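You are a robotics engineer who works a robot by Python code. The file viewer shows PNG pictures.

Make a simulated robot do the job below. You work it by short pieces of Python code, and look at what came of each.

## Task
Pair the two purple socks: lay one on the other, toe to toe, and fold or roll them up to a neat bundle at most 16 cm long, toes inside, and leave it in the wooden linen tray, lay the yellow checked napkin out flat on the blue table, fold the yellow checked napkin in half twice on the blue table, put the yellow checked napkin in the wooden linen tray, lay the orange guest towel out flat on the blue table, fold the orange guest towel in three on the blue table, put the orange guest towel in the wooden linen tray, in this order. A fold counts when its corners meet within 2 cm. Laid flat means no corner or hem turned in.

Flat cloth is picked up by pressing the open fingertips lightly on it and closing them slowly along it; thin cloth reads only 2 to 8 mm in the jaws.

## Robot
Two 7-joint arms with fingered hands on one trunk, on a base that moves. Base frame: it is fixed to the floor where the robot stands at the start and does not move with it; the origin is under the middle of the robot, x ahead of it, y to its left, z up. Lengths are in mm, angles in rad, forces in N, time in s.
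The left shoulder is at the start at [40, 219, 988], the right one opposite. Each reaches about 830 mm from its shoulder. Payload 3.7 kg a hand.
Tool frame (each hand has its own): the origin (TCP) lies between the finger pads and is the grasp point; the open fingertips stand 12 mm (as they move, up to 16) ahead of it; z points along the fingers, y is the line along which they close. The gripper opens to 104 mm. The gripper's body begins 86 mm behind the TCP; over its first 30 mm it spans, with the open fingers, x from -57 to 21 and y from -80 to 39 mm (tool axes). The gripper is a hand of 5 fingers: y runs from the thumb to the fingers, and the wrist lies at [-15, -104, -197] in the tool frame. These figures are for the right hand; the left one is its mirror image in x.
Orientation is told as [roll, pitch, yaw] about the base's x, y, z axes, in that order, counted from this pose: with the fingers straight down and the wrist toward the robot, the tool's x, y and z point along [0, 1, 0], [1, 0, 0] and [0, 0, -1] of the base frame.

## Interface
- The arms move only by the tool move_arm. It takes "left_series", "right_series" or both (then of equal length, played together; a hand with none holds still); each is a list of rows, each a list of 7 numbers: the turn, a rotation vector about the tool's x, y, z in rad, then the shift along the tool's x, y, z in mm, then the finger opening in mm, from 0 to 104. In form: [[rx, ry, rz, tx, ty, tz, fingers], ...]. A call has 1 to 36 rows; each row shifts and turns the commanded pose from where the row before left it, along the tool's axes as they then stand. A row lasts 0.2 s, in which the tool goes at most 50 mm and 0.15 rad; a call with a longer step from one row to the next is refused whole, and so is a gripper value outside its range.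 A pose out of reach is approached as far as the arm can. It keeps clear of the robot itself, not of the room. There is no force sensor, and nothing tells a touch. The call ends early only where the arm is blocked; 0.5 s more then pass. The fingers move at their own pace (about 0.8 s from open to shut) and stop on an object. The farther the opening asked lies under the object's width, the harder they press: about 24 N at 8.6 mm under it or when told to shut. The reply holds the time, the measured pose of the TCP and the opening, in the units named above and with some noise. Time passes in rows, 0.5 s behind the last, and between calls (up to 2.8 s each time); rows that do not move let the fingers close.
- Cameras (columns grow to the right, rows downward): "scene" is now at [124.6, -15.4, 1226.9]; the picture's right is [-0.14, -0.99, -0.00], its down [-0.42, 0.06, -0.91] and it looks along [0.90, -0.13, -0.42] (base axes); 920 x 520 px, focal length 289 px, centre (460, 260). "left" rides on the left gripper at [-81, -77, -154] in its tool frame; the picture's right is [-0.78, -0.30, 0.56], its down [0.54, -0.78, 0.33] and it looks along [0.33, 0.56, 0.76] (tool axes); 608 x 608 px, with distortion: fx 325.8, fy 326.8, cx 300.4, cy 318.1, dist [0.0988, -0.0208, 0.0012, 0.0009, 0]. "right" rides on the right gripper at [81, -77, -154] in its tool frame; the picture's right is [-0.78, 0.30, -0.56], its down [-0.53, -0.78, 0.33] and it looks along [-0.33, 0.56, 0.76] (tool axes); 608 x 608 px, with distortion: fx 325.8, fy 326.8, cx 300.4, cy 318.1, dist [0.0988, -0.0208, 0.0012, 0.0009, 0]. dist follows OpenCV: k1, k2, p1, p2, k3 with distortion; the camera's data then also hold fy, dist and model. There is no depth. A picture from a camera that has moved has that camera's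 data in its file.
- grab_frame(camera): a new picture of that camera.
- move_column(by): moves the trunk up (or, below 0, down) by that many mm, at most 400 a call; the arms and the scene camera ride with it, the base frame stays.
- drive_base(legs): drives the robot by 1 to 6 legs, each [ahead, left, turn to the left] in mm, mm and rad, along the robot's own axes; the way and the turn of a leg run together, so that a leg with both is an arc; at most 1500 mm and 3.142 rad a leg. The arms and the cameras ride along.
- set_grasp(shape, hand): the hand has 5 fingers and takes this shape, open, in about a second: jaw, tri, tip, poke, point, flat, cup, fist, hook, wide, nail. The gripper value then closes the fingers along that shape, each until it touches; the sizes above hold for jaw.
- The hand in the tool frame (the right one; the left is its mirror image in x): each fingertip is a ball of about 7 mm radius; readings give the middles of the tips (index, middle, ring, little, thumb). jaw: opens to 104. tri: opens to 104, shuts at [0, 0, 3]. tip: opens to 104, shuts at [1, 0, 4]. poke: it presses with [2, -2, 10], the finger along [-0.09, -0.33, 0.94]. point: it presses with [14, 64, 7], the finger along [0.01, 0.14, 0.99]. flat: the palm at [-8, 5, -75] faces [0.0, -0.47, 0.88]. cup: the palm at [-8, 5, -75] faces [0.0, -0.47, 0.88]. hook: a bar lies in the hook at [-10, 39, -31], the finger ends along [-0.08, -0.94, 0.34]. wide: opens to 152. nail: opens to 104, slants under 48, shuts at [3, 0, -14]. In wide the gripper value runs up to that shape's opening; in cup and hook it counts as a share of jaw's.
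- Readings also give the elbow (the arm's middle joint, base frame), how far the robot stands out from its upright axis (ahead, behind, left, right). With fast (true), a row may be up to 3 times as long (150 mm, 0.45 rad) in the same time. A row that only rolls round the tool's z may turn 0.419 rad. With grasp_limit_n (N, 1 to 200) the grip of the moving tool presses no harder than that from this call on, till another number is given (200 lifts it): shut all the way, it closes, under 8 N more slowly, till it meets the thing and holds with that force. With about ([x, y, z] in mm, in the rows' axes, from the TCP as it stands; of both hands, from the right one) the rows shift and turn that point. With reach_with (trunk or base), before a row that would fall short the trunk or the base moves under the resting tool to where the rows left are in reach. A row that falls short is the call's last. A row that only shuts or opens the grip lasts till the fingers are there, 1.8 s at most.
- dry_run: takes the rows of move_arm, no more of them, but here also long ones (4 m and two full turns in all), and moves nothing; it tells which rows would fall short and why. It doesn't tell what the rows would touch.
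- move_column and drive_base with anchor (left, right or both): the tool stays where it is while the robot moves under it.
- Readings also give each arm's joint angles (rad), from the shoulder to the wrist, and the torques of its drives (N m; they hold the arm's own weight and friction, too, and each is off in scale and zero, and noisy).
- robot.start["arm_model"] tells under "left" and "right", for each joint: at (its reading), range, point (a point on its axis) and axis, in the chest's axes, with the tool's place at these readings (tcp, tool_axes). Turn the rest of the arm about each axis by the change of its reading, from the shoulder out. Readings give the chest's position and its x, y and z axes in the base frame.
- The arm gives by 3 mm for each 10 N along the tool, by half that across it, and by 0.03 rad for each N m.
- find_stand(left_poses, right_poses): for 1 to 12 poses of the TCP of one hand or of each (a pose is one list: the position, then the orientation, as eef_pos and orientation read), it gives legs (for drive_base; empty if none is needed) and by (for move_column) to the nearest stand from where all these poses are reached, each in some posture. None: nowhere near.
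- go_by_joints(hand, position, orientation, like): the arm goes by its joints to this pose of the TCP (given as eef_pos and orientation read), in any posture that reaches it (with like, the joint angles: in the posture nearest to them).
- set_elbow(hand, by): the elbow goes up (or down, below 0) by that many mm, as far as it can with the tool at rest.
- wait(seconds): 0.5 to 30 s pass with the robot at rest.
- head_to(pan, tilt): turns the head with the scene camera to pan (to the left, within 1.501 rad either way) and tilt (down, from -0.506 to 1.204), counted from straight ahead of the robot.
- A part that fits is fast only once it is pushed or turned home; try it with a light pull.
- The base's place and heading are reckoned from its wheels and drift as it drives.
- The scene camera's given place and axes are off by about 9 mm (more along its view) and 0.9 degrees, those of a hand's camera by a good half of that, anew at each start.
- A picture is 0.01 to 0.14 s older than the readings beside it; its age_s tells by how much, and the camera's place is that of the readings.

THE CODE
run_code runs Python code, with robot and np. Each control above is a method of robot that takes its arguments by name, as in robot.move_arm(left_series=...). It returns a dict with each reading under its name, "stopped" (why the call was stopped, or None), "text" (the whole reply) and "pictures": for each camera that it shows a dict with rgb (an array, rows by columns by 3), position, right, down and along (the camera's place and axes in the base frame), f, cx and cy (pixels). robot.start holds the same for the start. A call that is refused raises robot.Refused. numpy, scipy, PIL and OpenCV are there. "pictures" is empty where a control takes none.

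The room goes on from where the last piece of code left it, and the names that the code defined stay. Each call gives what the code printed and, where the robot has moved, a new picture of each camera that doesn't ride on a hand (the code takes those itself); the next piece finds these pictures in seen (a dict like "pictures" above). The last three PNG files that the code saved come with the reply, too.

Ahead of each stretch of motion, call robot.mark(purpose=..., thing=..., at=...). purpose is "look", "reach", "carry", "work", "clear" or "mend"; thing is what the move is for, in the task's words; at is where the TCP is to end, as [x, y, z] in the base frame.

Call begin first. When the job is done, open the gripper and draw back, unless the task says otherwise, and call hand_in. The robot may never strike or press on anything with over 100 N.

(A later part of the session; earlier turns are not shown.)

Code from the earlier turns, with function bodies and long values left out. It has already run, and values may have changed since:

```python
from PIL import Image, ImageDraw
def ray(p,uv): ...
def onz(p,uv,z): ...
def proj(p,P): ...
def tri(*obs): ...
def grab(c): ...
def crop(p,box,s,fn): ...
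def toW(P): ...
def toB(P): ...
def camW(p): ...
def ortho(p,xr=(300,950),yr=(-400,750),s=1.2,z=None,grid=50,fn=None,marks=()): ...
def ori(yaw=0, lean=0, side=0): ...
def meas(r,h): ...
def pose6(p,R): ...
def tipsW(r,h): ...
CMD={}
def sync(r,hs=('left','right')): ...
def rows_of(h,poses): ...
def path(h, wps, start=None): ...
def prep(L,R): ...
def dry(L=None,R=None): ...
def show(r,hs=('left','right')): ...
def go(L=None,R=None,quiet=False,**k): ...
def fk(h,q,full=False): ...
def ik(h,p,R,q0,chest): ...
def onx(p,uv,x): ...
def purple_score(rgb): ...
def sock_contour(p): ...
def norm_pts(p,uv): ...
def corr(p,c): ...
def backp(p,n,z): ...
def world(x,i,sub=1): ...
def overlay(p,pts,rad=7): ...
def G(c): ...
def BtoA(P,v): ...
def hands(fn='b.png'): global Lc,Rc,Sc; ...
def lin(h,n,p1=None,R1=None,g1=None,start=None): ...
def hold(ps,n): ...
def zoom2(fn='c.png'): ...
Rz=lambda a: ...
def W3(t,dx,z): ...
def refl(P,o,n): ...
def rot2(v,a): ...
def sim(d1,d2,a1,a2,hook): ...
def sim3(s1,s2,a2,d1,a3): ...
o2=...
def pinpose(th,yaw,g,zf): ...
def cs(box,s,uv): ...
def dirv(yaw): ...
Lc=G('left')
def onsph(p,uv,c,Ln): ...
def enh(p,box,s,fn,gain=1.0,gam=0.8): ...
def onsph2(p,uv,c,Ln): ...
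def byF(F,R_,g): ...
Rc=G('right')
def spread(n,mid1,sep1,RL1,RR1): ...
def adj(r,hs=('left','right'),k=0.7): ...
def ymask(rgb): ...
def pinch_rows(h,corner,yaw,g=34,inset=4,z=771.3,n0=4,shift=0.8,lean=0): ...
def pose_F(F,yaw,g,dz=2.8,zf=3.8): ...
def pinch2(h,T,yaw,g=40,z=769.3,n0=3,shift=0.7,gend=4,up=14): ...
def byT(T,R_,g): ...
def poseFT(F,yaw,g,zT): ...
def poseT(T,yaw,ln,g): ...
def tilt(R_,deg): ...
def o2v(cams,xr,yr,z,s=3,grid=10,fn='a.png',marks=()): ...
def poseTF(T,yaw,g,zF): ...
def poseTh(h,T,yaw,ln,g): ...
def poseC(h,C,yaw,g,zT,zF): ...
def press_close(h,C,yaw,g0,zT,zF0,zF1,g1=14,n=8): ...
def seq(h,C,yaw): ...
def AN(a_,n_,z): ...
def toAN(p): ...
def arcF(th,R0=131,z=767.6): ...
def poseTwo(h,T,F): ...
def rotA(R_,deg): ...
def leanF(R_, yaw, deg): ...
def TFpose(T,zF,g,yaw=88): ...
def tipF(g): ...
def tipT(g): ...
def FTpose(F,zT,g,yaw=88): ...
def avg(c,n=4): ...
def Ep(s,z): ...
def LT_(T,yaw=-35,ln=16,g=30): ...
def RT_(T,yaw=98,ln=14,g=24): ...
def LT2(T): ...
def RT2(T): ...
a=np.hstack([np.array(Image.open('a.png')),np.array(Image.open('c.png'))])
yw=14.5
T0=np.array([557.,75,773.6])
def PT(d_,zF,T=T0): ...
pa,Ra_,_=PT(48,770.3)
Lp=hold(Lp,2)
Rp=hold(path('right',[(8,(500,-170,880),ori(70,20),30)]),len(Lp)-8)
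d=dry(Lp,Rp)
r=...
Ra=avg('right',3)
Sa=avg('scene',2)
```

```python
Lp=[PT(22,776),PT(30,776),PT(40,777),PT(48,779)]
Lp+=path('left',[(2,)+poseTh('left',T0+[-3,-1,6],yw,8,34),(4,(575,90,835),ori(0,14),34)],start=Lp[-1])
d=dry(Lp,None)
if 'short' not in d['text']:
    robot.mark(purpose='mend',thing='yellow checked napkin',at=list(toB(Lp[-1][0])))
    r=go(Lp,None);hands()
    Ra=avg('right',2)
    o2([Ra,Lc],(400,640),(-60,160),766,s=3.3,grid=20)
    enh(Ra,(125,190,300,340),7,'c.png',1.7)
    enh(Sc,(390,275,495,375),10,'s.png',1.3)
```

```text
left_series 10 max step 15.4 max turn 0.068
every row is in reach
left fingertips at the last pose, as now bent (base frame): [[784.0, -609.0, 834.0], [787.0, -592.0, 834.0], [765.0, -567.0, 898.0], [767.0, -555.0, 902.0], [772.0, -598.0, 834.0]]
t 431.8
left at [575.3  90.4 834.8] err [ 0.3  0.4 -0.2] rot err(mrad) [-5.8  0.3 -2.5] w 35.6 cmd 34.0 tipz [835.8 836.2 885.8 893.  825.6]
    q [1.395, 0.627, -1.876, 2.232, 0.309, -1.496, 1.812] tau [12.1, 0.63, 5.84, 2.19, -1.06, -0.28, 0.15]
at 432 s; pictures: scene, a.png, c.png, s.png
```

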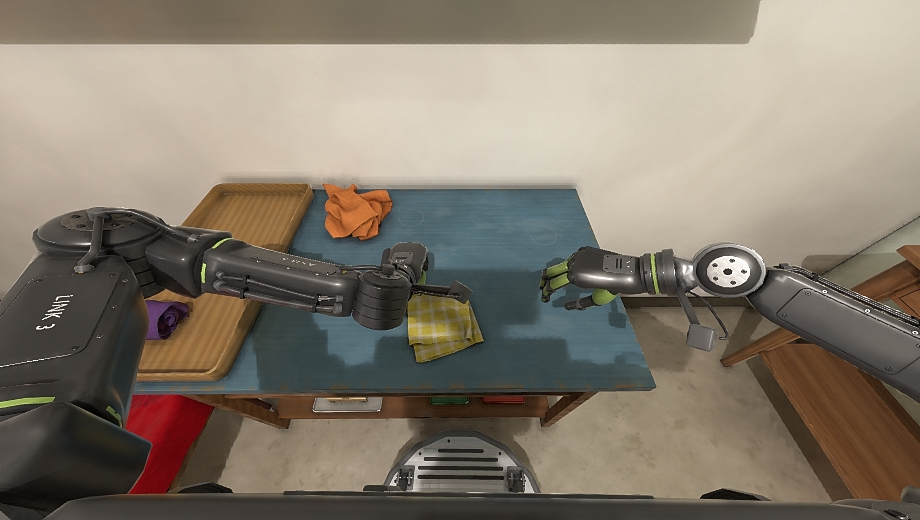

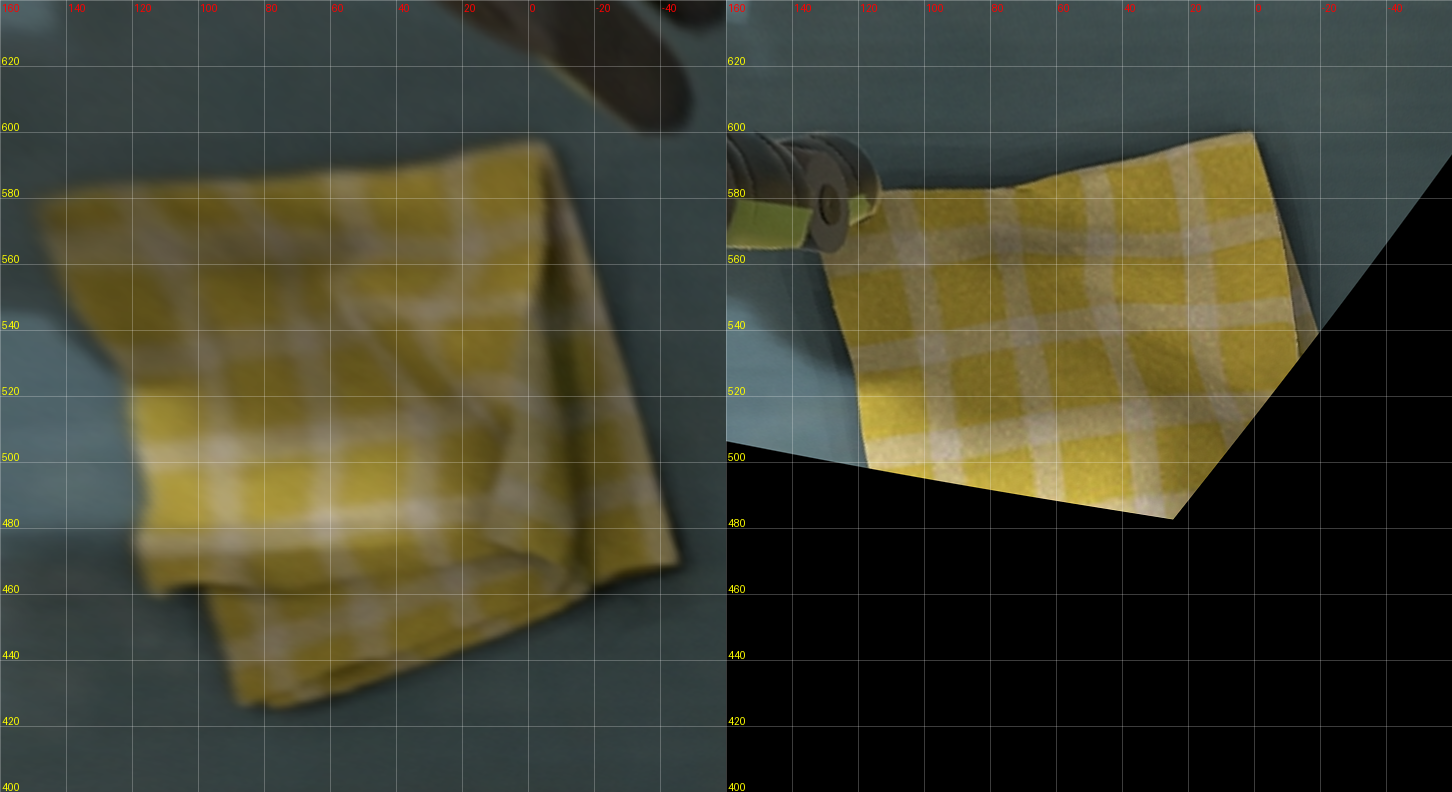

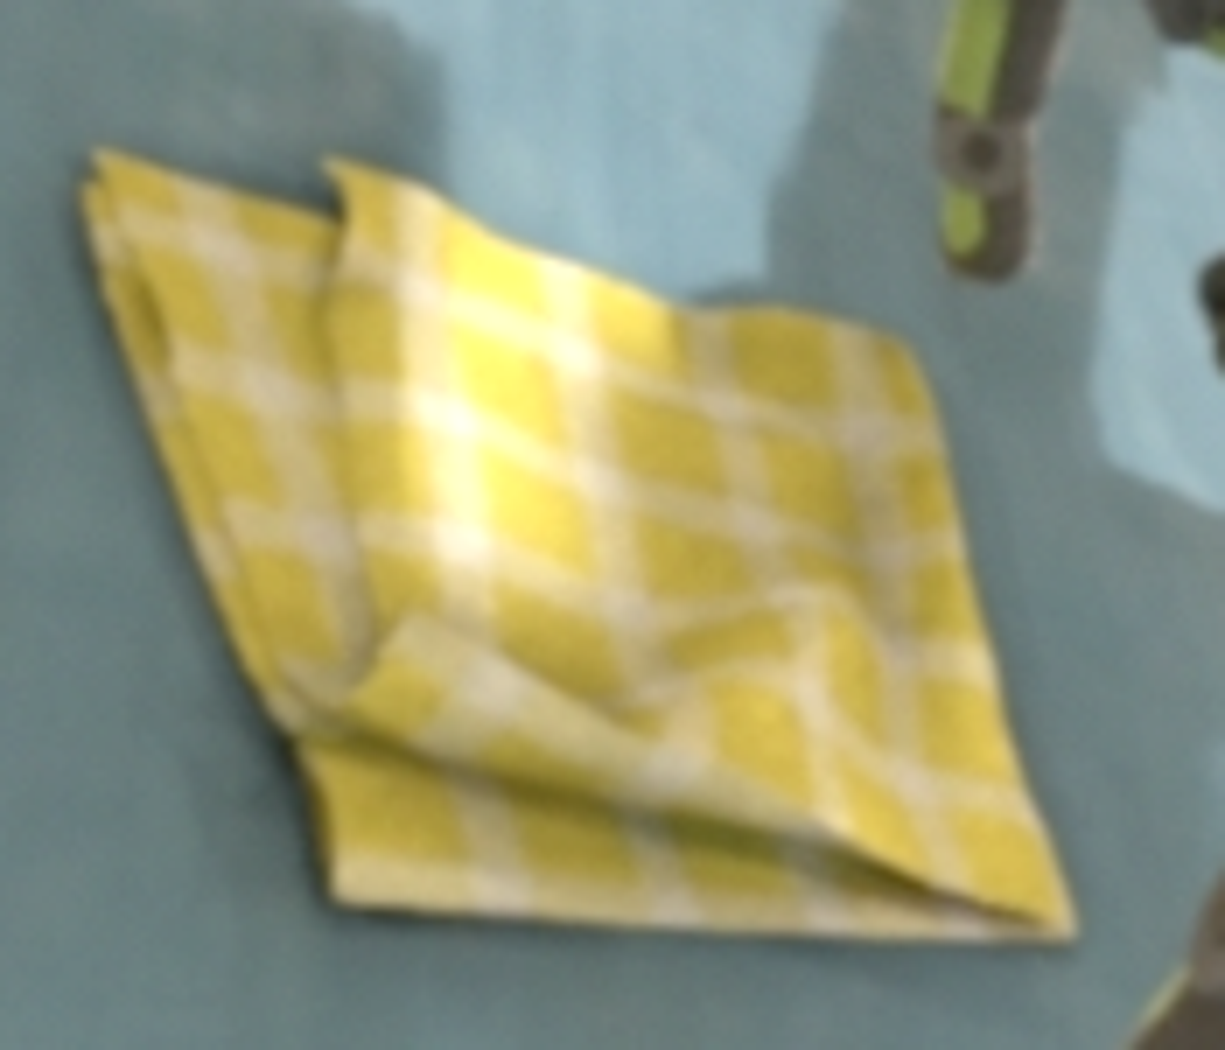

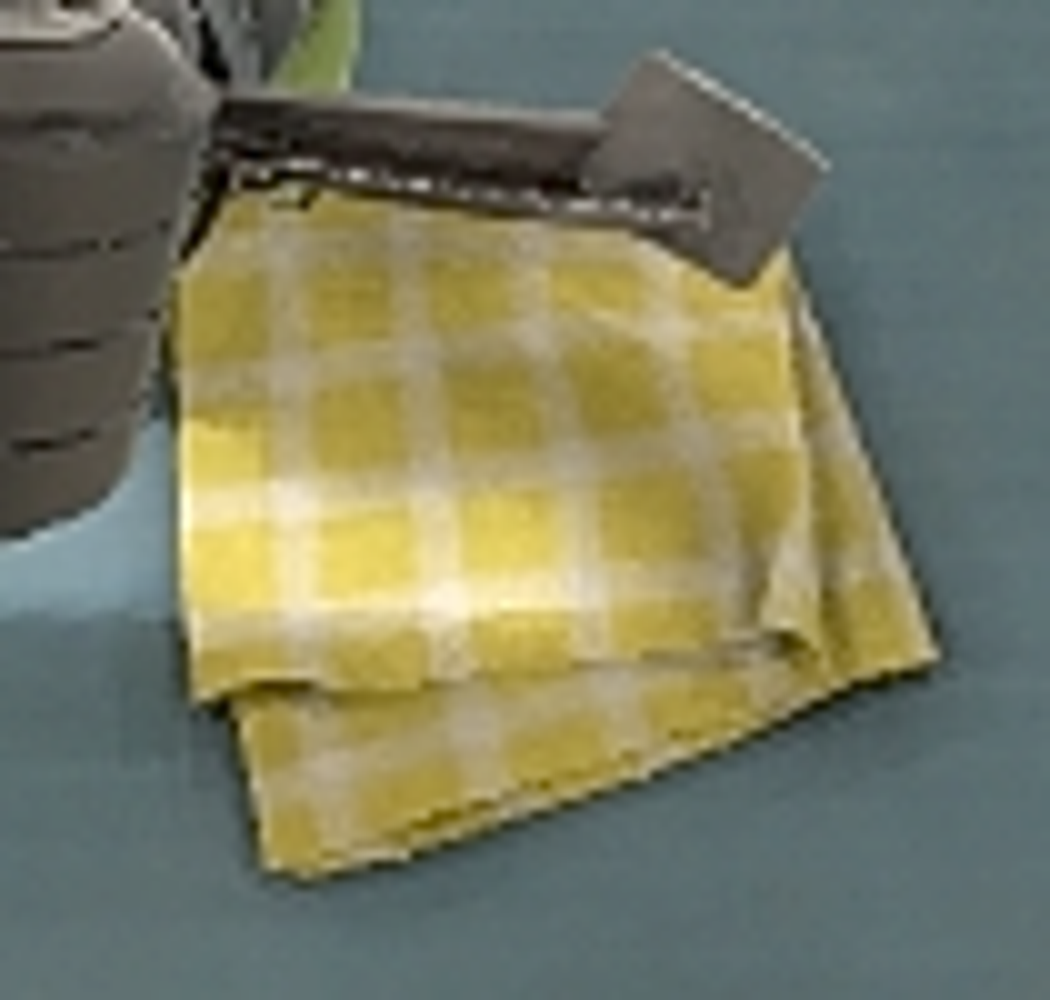

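```python
br=(125,190,300,340);bs=(390,275,495,375)
for nm,a,b in [('loop top end',(410,622),(760,625)),('loop out end',(345,715),(828,668)),('loop c1',(480,705),(795,575)),('loop c2',(665,770),(808,440)),('lower end',(335,900),(938,657)),('LT',(325,158),(197,700)),('LB',(98,152),(265,868)),('RB',(85,190),(300,880)),('s1c4',(860,432),(285,243)),('s2c4',(880,545),(410,240)),('s1c3',(725,405),(290,365)),('s3c3',(805,605),(548,325)),('s4c3',(810,690),(675,325))]:
    X,e=tri((Ra,cs(br,7,a)),(Sc,cs(bs,10,b)));print(nm,X.round(1),e)
enh(Lc,(300,300,608,608),3,'a.png',1.3)
```

```text
loop top end [472.2  -5.  779.6] [0.2, 0.2]
loop out end [466.9 -18.7 771.8] [0.1, 0.1]
loop c1 [484.2 -12.2 776. ] [0.4, 0.4]
loop c2 [511.9 -15.1 779.2] [1.2, 1.2]
lower end [472.5 -41.7 761.7] [1.1, 1.1]
LT [458.9 106.9 770.3] [0.7, 0.7]
LB [428.2  91.  763.1] [0.7, 0.7]
RB [427.5  84.5 760. ] [0.2, 0.2]
s1c4 [560.6  99.2 773.4] [1.9, 1.9]
s2c4 [563.9  72.1 770.3] [1.5, 1.5]
s1c3 [534.2  96.1 767.7] [1.4, 1.4]
s3c3 [541.7  40.3 774.6] [0.5, 0.5]
s4c3 [537.9  13.  780.4] [1.3, 1.3]
at 432 s; pictures: a.png
```

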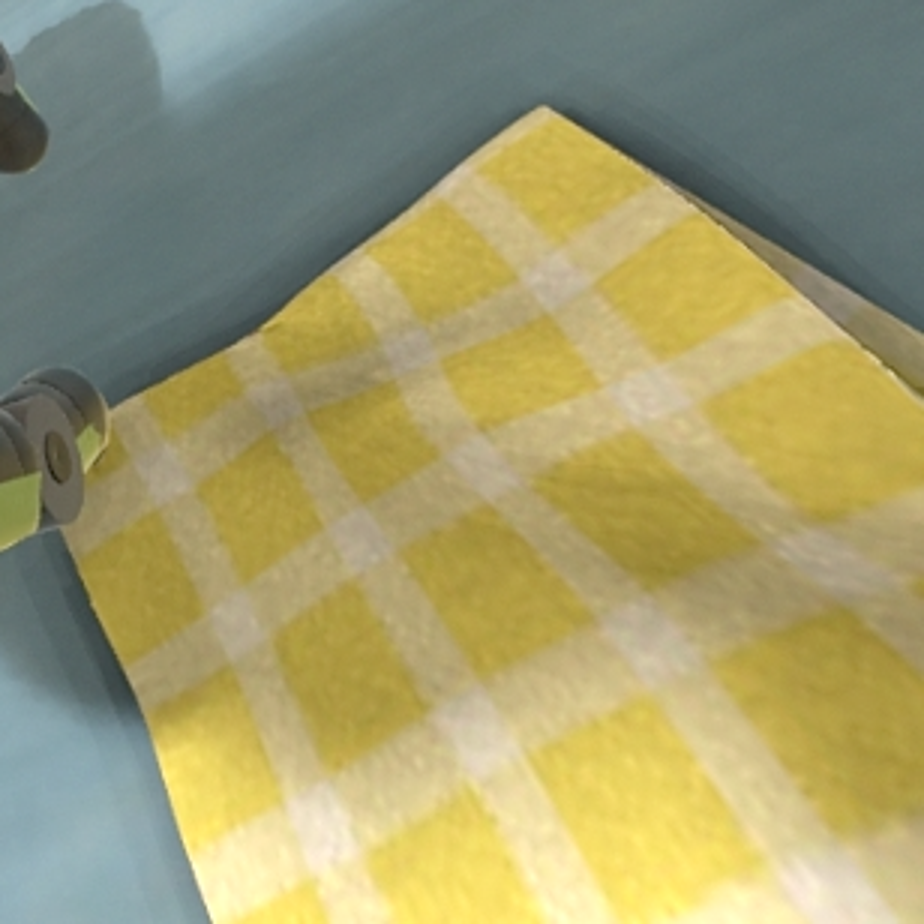

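```python
Lp=path('left',[(7,)+LT_((586,110,806)),(2,)+LT_((581,109,787.5)),(2,)+LT_((570,108,783.5)),(2,)+LT_((558,107,778)),(2,)+LT_((549,106,774))])
Rp=path('right',[(7,)+RT_((484,-8,806)),(2,)+RT_((484,-5,787.5)),(2,)+RT_((486,-15,784)),(2,)+RT_((488,-25,778)),(2,)+RT_((489,-32,773.5))])
Lp=hold(Lp,1);Rp=hold(Rp,1)
Lp+=path('left',[(4,)+LT_((556,116,820))],start=Lp[-1]);Rp+=path('right',[(4,)+RT_((495,-40,820))],start=Rp[-1])
d=dry(Lp,Rp)
if 'short' not in d['text']:
    robot.mark(purpose='mend',thing='yellow checked napkin',at=list(toB(Lp[14][0])))
    r=go(Lp,Rp);hands()
    o2([Rc,Lc],(400,640),(-70,170),766,s=3.3,grid=20)
    enh(Sc,(390,275,495,375),10,'s.png',1.3)
```

```text
left_series 20 max step 14.5 max turn 0.087
right_series 20 max step 36.2 max turn 0.071
every row is in reach
left fingertips at the last pose, as now bent (base frame): [[785.0, -608.0, 832.0], [800.0, -597.0, 832.0], [786.0, -550.0, 880.0], [793.0, -542.0, 887.0], [765.0, -564.0, 819.0]]
right fingertips at the last pose, as now bent (base frame): [[658.0, -653.0, 830.0], [676.0, -656.0, 830.0], [683.0, -701.0, 881.0], [695.0, -706.0, 887.0], [659.0, -697.0, 820.0]]
t 436.8
left at [571.6 106.7 829.6] err [-1.3  1.9  0.5] rot err(mrad) [-3.2  3.8 -0.5] w 30.7 cmd 30.0 tipz [832.1 831.9 879.9 886.8 820.9]
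    q [1.503, 0.942, -2.012, 2.208, 0.236, -0.684, 1.361] tau [10.76, 1.09, 6.02, 1.73, -0.8, 0.18, 0.06]
right at [494.7 -20.8 828.9] err [1.7 1.7 1.1] rot err(mrad) [-3.   4.5  0.8] w 24.8 cmd 24.0 tipz [829.7 828.6 881.7 886.9 821.5]
    q [0.794, 0.686, -1.025, 1.923, 1.618, -1.073, -0.785] tau [10.12, 2.13, 6.68, 2.46, 0.64, 0.52, -0.01]
at 437 s; pictures: scene, b.png, a.png, s.png
```

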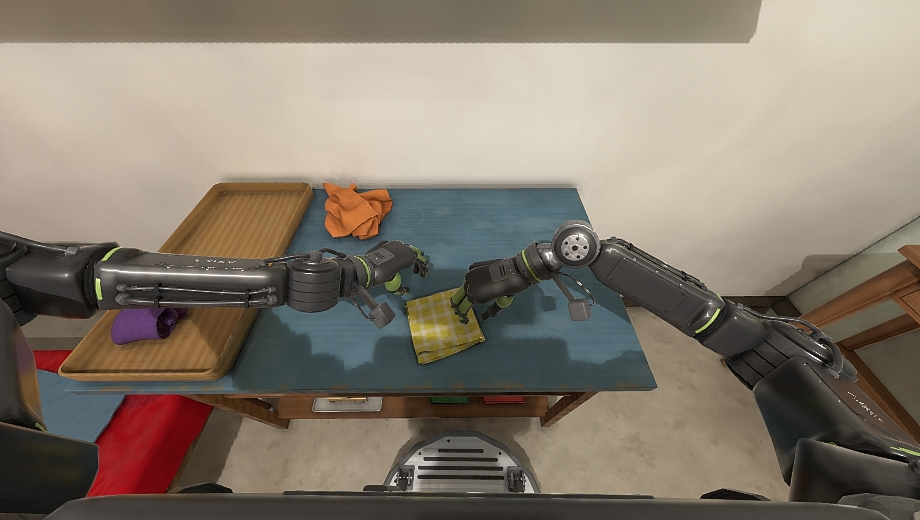

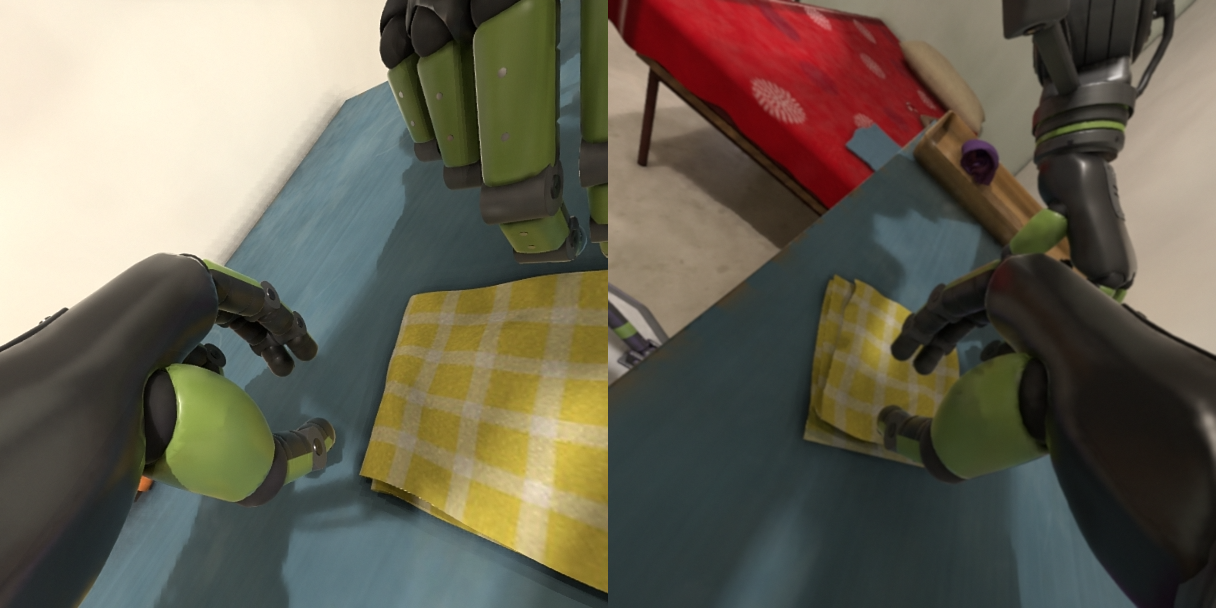

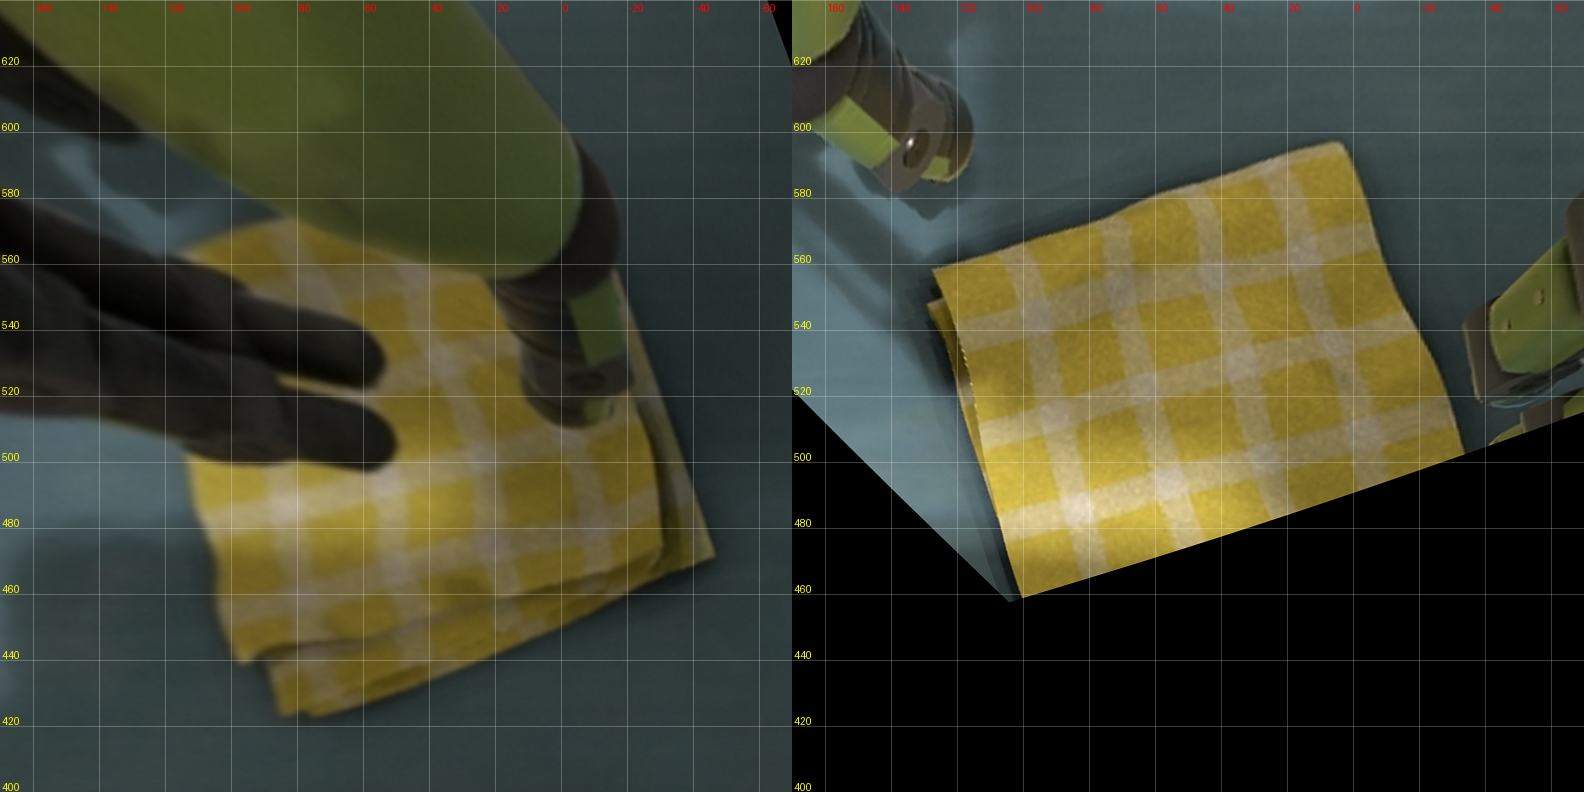

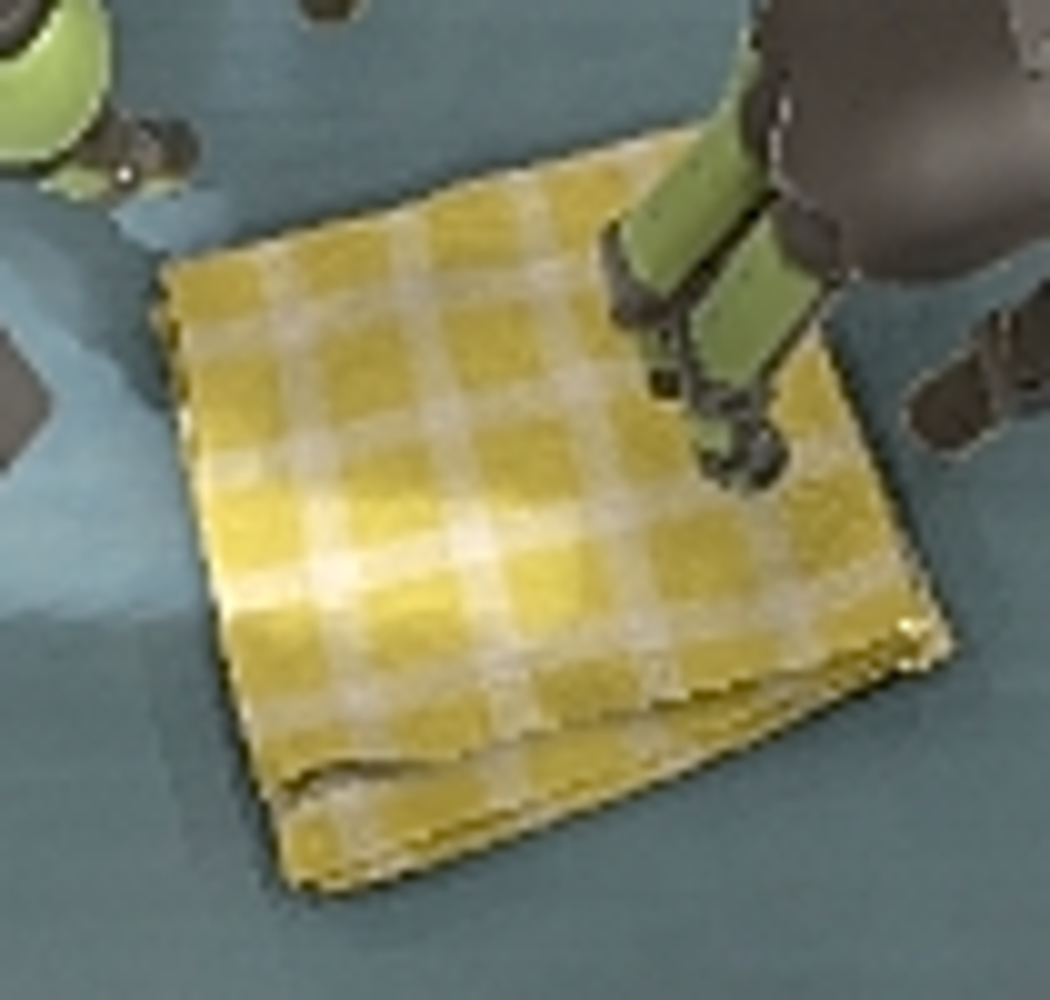

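```python
print({k:v for k,v in r.items() if 'stand' in k or 'out' in k or 'extent' in k or 'reach' in k})
for yy,yaw_,ln in [(184,-60,55),(184,-72,55),(260,-60,55),(120,-72,55)]:
    Rg=ori(yaw_,ln);Pg=np.array([357,yy,755.])
    Lp=path('left',[(8,(430,yy+40,870),ori(-50,35),45),(7,Pg-dirv(yaw_)*55+[0,0,10],Rg,45),(4,Pg,Rg,45)])
    print(yy,yaw_,ln);d=dry(Lp,None)
```

```text
{"left joints allow a turn about the tool's z of": [5.585, -2.094], "right joints allow a turn about the tool's z of": [2.094, -2.793], 'stands out': [490.0, 367.0, 536.0, 481.0]}
184 -60 55
left_series 19 max step 29.2 max turn 0.056
every row is in reach
left fingertips at the last pose, as now bent (base frame): [[594.0, -455.0, 771.0], [612.0, -451.0, 771.0], [616.0, -384.0, 780.0], [626.0, -375.0, 783.0], [598.0, -427.0, 734.0]]
184 -72 55
left_series 19 max step 29.2 max turn 0.074
left hand would fall short: row 7, 13, 14, 15, 16, 17, 18, 19 (row 7: the arm can't take that pose from this posture; short by 22.0 mm and 0.052 rad; another posture of the arm reaches the last pose; with reach_with the robot looks for a place from which the rows are in reach)
left fingertips at the last pose, as now bent (base frame): [[591.0, -453.0, 771.0], [609.0, -453.0, 771.0], [627.0, -389.0, 781.0], [639.0, -382.0, 783.0], [601.0, -427.0, 734.0]]
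260 -60 55
left_series 19 max step 39.3 max turn 0.056
every row is in reach
left fingertips at the last pose, as now bent (base frame): [[619.0, -383.0, 770.0], [637.0, -380.0, 770.0], [641.0, -313.0, 780.0], [651.0, -304.0, 782.0], [623.0, -355.0, 734.0]]
120 -72 55
left_series 19 max step 26.5 max turn 0.074
every row is in reach
left fingertips at the last pose, as now bent (base frame): [[570.0, -514.0, 771.0], [588.0, -514.0, 771.0], [606.0, -449.0, 781.0], [618.0, -443.0, 783.0], [580.0, -487.0, 735.0]]
at 437 s; pictures: scene
```

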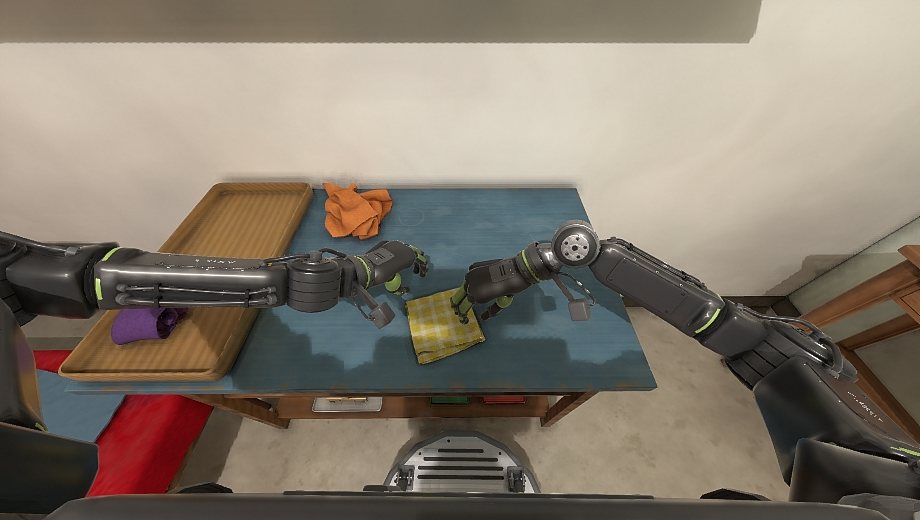

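```python
yg=-66;Rg=ori(yg,55);Pg=np.array([357,114,755.]);Ppre=Pg-dirv(yg)*62+[0,0,8]
Lp=path('left',[(7,(450,200,875),ori(-50,32),45),(6,(345,200,825),ori(-62,50),45),(4,Ppre,Rg,45)])
Rp=[CMD['right']]*2+path('right',[(7,)+RT_((566,110,806)),(2,)+RT_((563,109,785.5)),(2,)+RT_((554,107,781)),(2,)+RT_((546,105,775.5)),(2,)+RT_((542,104,773))])
d=dry(Lp+path('left',[(4,Pg,Rg,45)],start=Lp[-1]),hold(Rp,4))
if 'short' not in d['text']:
    robot.mark(purpose='work',thing='yellow checked napkin',at=list(toB(Rp[-1][0])))
    r=go(Lp,Rp);hands()
    print(tipsW(r,'right').round(1), toW(r['left_elbow']) if 'left_elbow' in r else [k for k in r if 'elbow' in k])
    enh(Sc,(390,275,495,375),10,'s.png',1.3)
```

```text
left_series 21 max step 28.5 max turn 0.063
right_series 21 max step 32.5 max turn 0.000
every row is in reach
left fingertips at the last pose, as now bent (base frame): [[570.0, -520.0, 771.0], [588.0, -519.0, 771.0], [598.0, -452.0, 781.0], [610.0, -445.0, 783.0], [577.0, -493.0, 734.0]]
right fingertips at the last pose, as now bent (base frame): [[750.0, -535.0, 782.0], [767.0, -539.0, 782.0], [775.0, -581.0, 834.0], [787.0, -585.0, 840.0], [751.0, -574.0, 774.0]]
t 440.7
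left at [331.1 172.  763. ] err [-0.7  1.3 -0. ] rot err(mrad) [-5.8 -1.9 -1.9] w 44.1 cmd 45.0 tipz [784.2 784.9 787.9 791.1 736.9]
    q [0.895, 1.274, -2.34, 1.936, 0.717, 1.089, -0.234] tau [3.24, 5.63, 1.74, 3.99, -0.39, 1.05, 0.01]
right at [541.  123.7 781.4] err [0.9 2.1 0.6] rot err(mrad) [-2.7  2.6  0.3] w 24.7 cmd 24.0 tipz [782.2 781.1 834.3 839.5 774. ]
    q [0.878, 0.227, -1.166, 1.461, 1.475, -0.99, -0.806] tau [11.49, -2.2, 6.93, 3.49, 0.63, 0.48, -0.02]
[[529.7 141.1 782.2]
 [547.8 144.2 781.1]
 [569.3 107.4 834.3]
 [580.8 106.1 839.5]
 [544.4 105.3 774. ]] [ 246.9  519.1 1048.4]
at 441 s; pictures: scene, b.png, s.png
```

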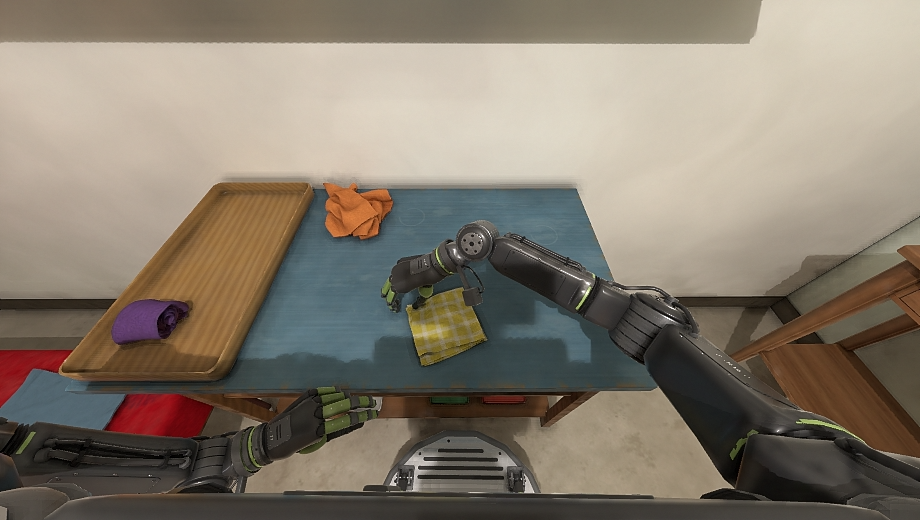

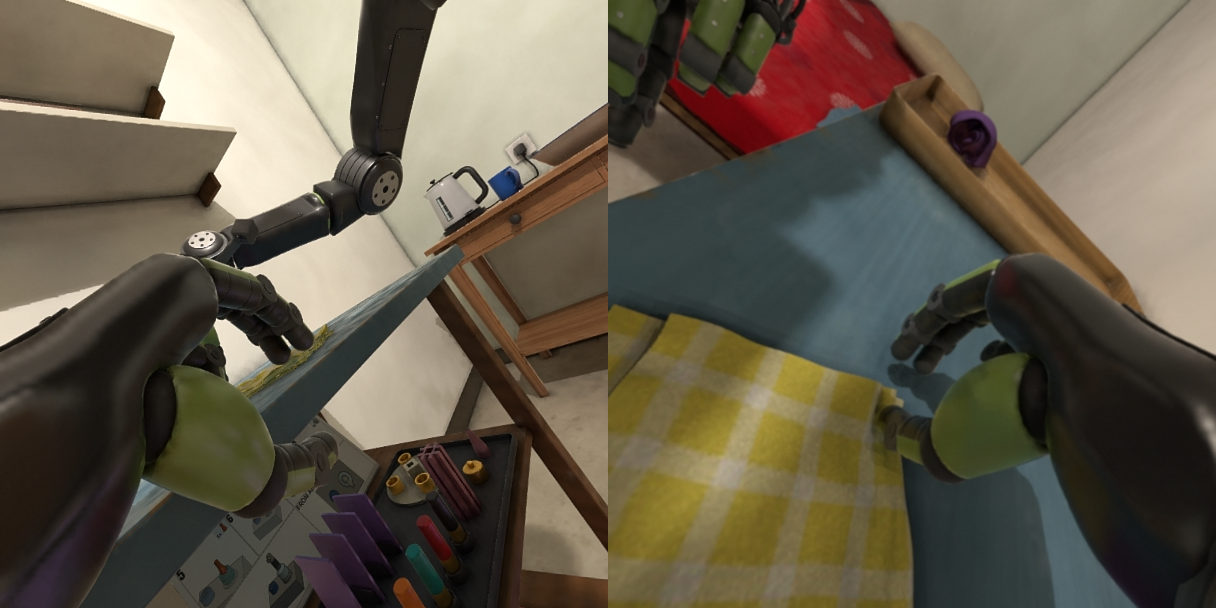

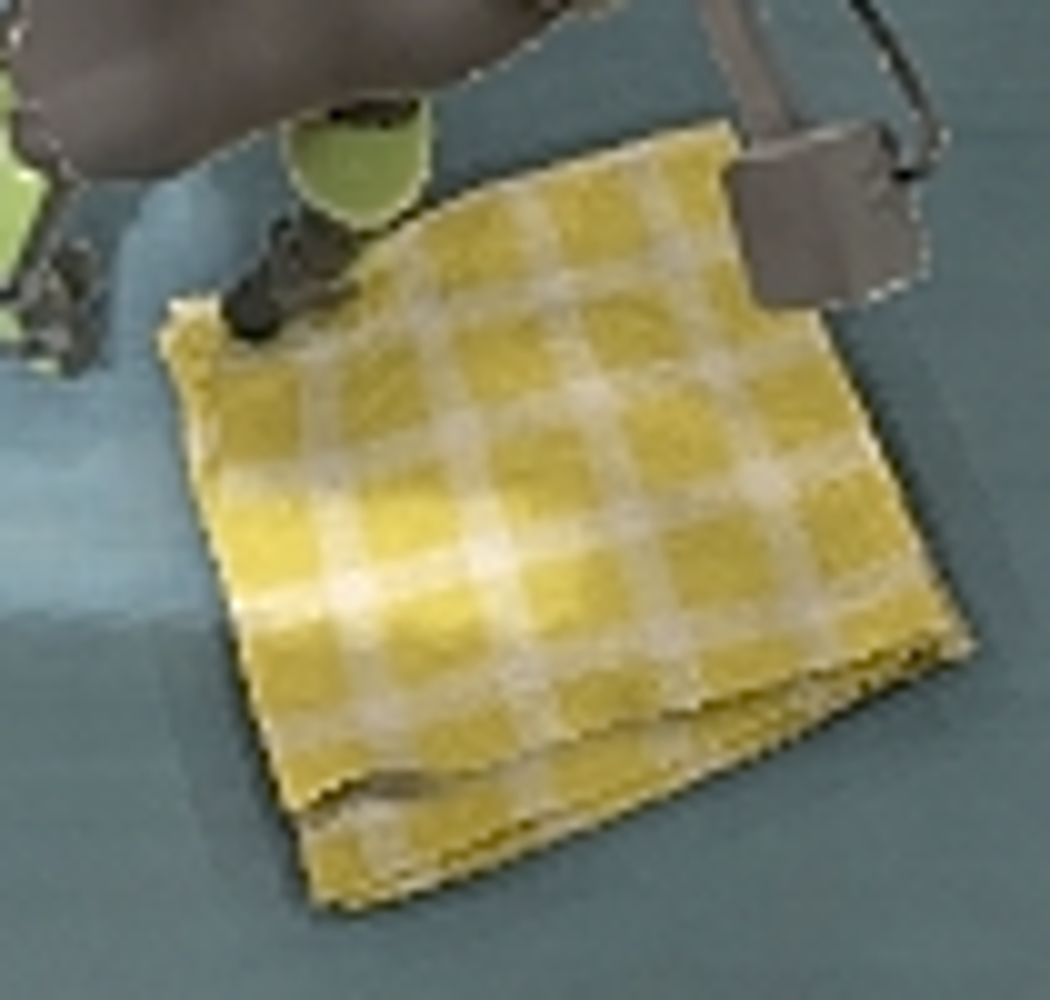

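```python
Rp=path('right',[(10,)+RT_((542-87,104+48,772.6))])
d=dry(None,Rp)
if 'short' not in d['text']:
    robot.mark(purpose='carry',thing='yellow checked napkin',at=list(toB(Rp[-1][0])))
    r=go(None,Rp);hands()
    print(tipsW(r,'right').round(1))
    enh(Sc,(340,325,480,445),8,'s.png',1.4)
    enh(Lc,(215,280,415,480),5,'a.png',1.7)
```

```text
right_series 10 max step 12.6 max turn 0.000
every row is in reach
right fingertips at the last pose, as now bent (base frame): [[683.0, -461.0, 781.0], [701.0, -465.0, 781.0], [709.0, -507.0, 834.0], [720.0, -512.0, 839.0], [685.0, -501.0, 773.0]]
t 443.7
right at [453.8 170.9 781.2] err [0.7 1.4 0.8] rot err(mrad) [-2.7  2.6 -1.7] w 24.7 cmd 24.0 tipz [782.  780.9 834.1 839.3 773.8]
    q [0.803, 0.178, -1.269, 1.686, 1.201, -0.93, -0.48] tau [9.81, -2.45, 6.41, 3.61, 0.39, 0.63, -0.03]
[[442.5 188.4 782. ]
 [460.6 191.4 780.9]
 [482.  154.6 834.1]
 [493.5 153.3 839.3]
 [457.2 152.5 773.8]]
at 444 s; pictures: scene, b.png, s.png, a.png
```

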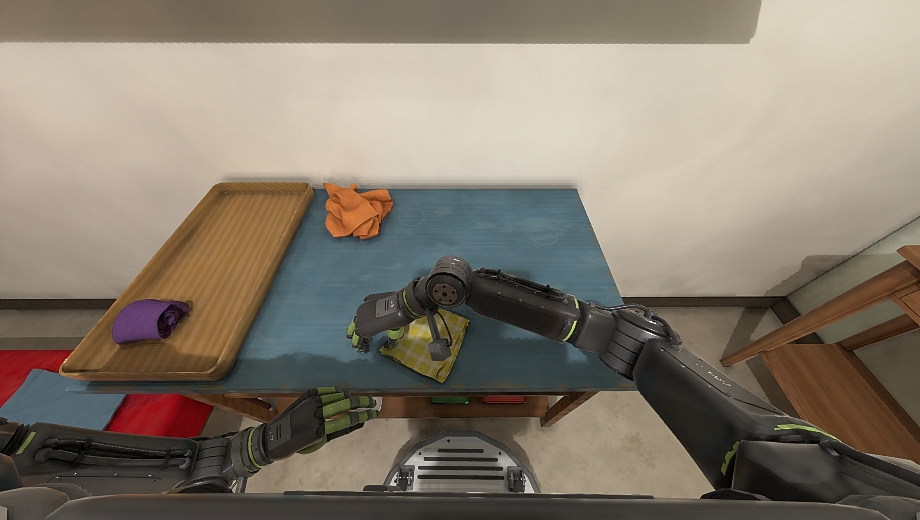

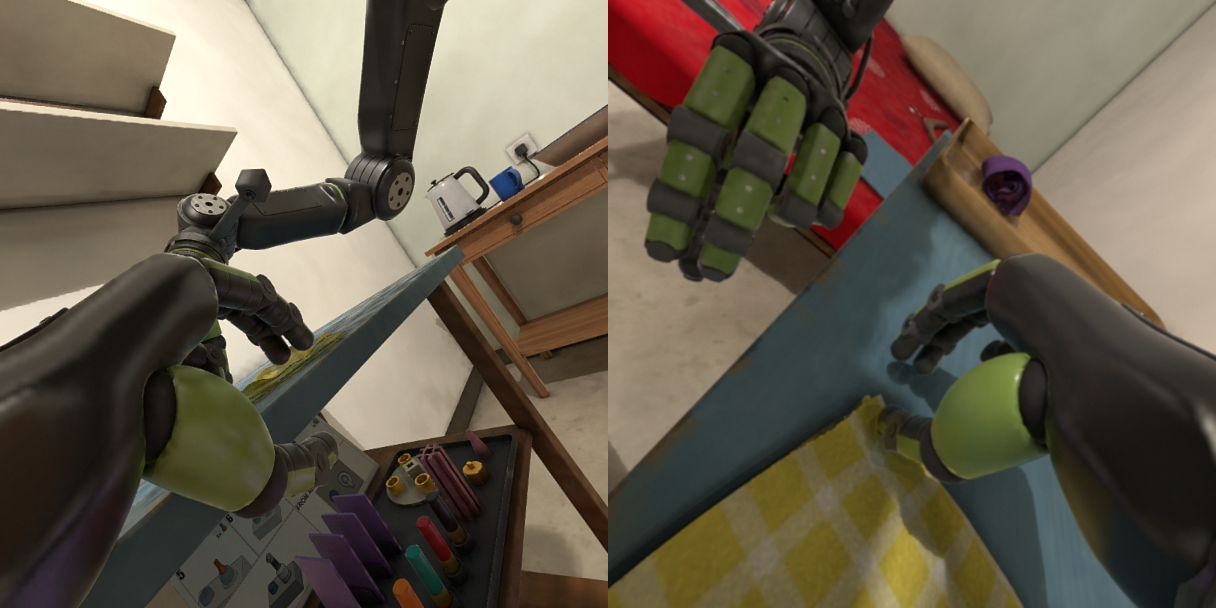

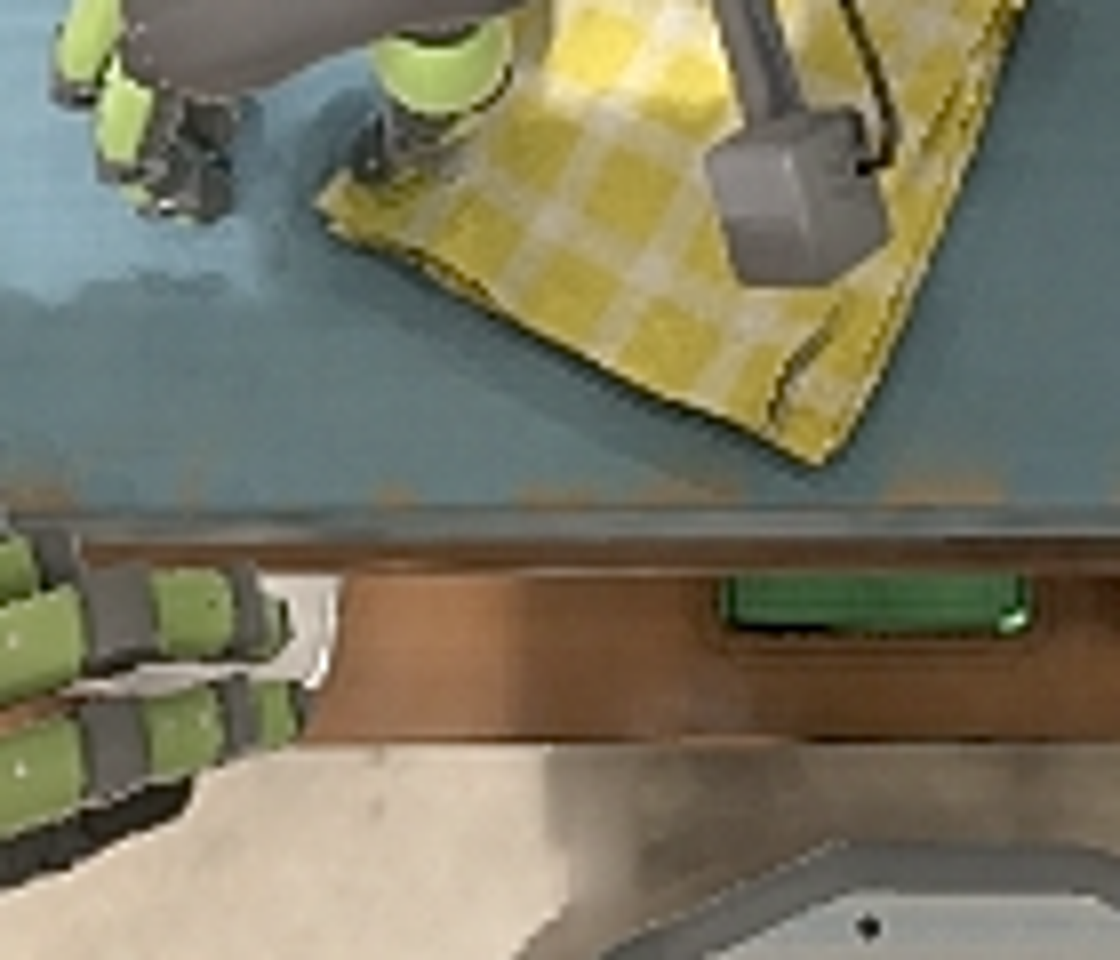

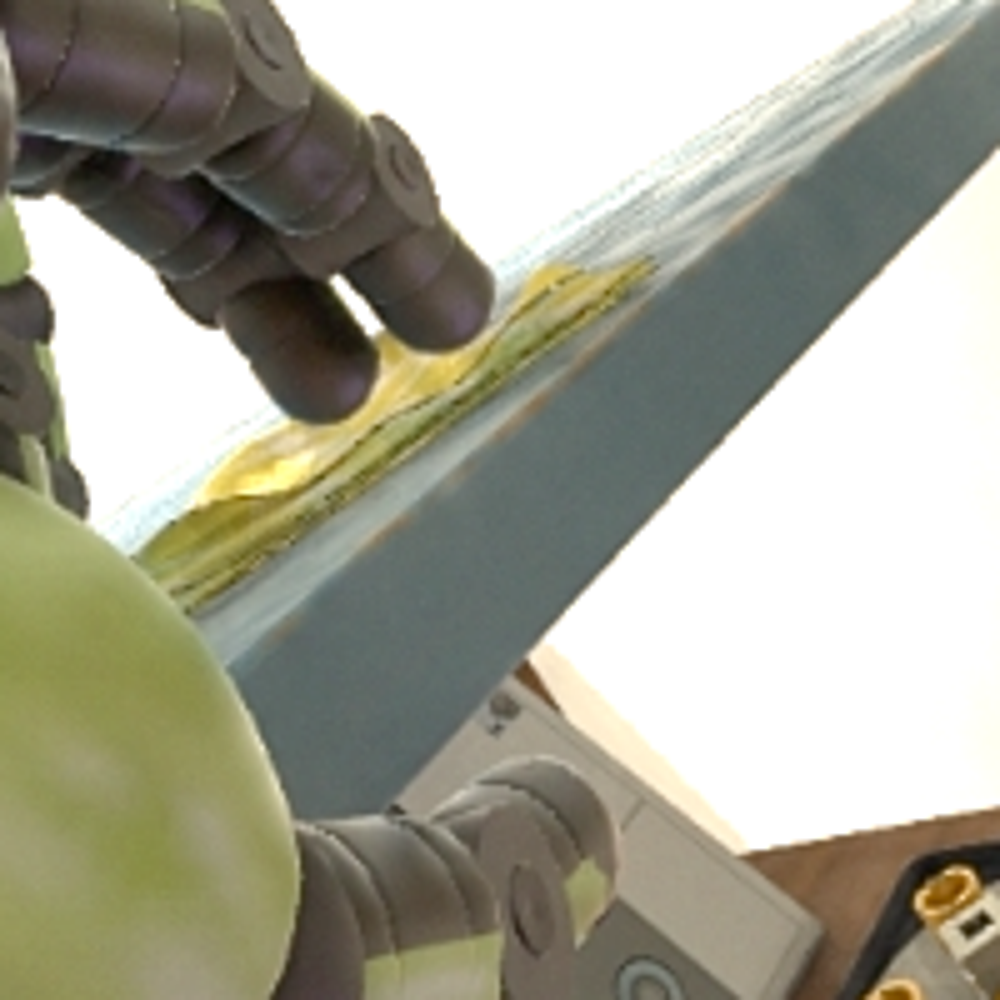

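```python
Sa=avg('scene',3)
o2([Sa,Rc],(350,580),(-30,190),765,s=3.6,grid=20)
enh(Sa,(420,355,460,395),24,'s.png',1.6)
enh(Lc,(235,315,360,415),10,'c.png',1.9)
```

```text
at 444 s; pictures: a.png, s.png, c.png
```

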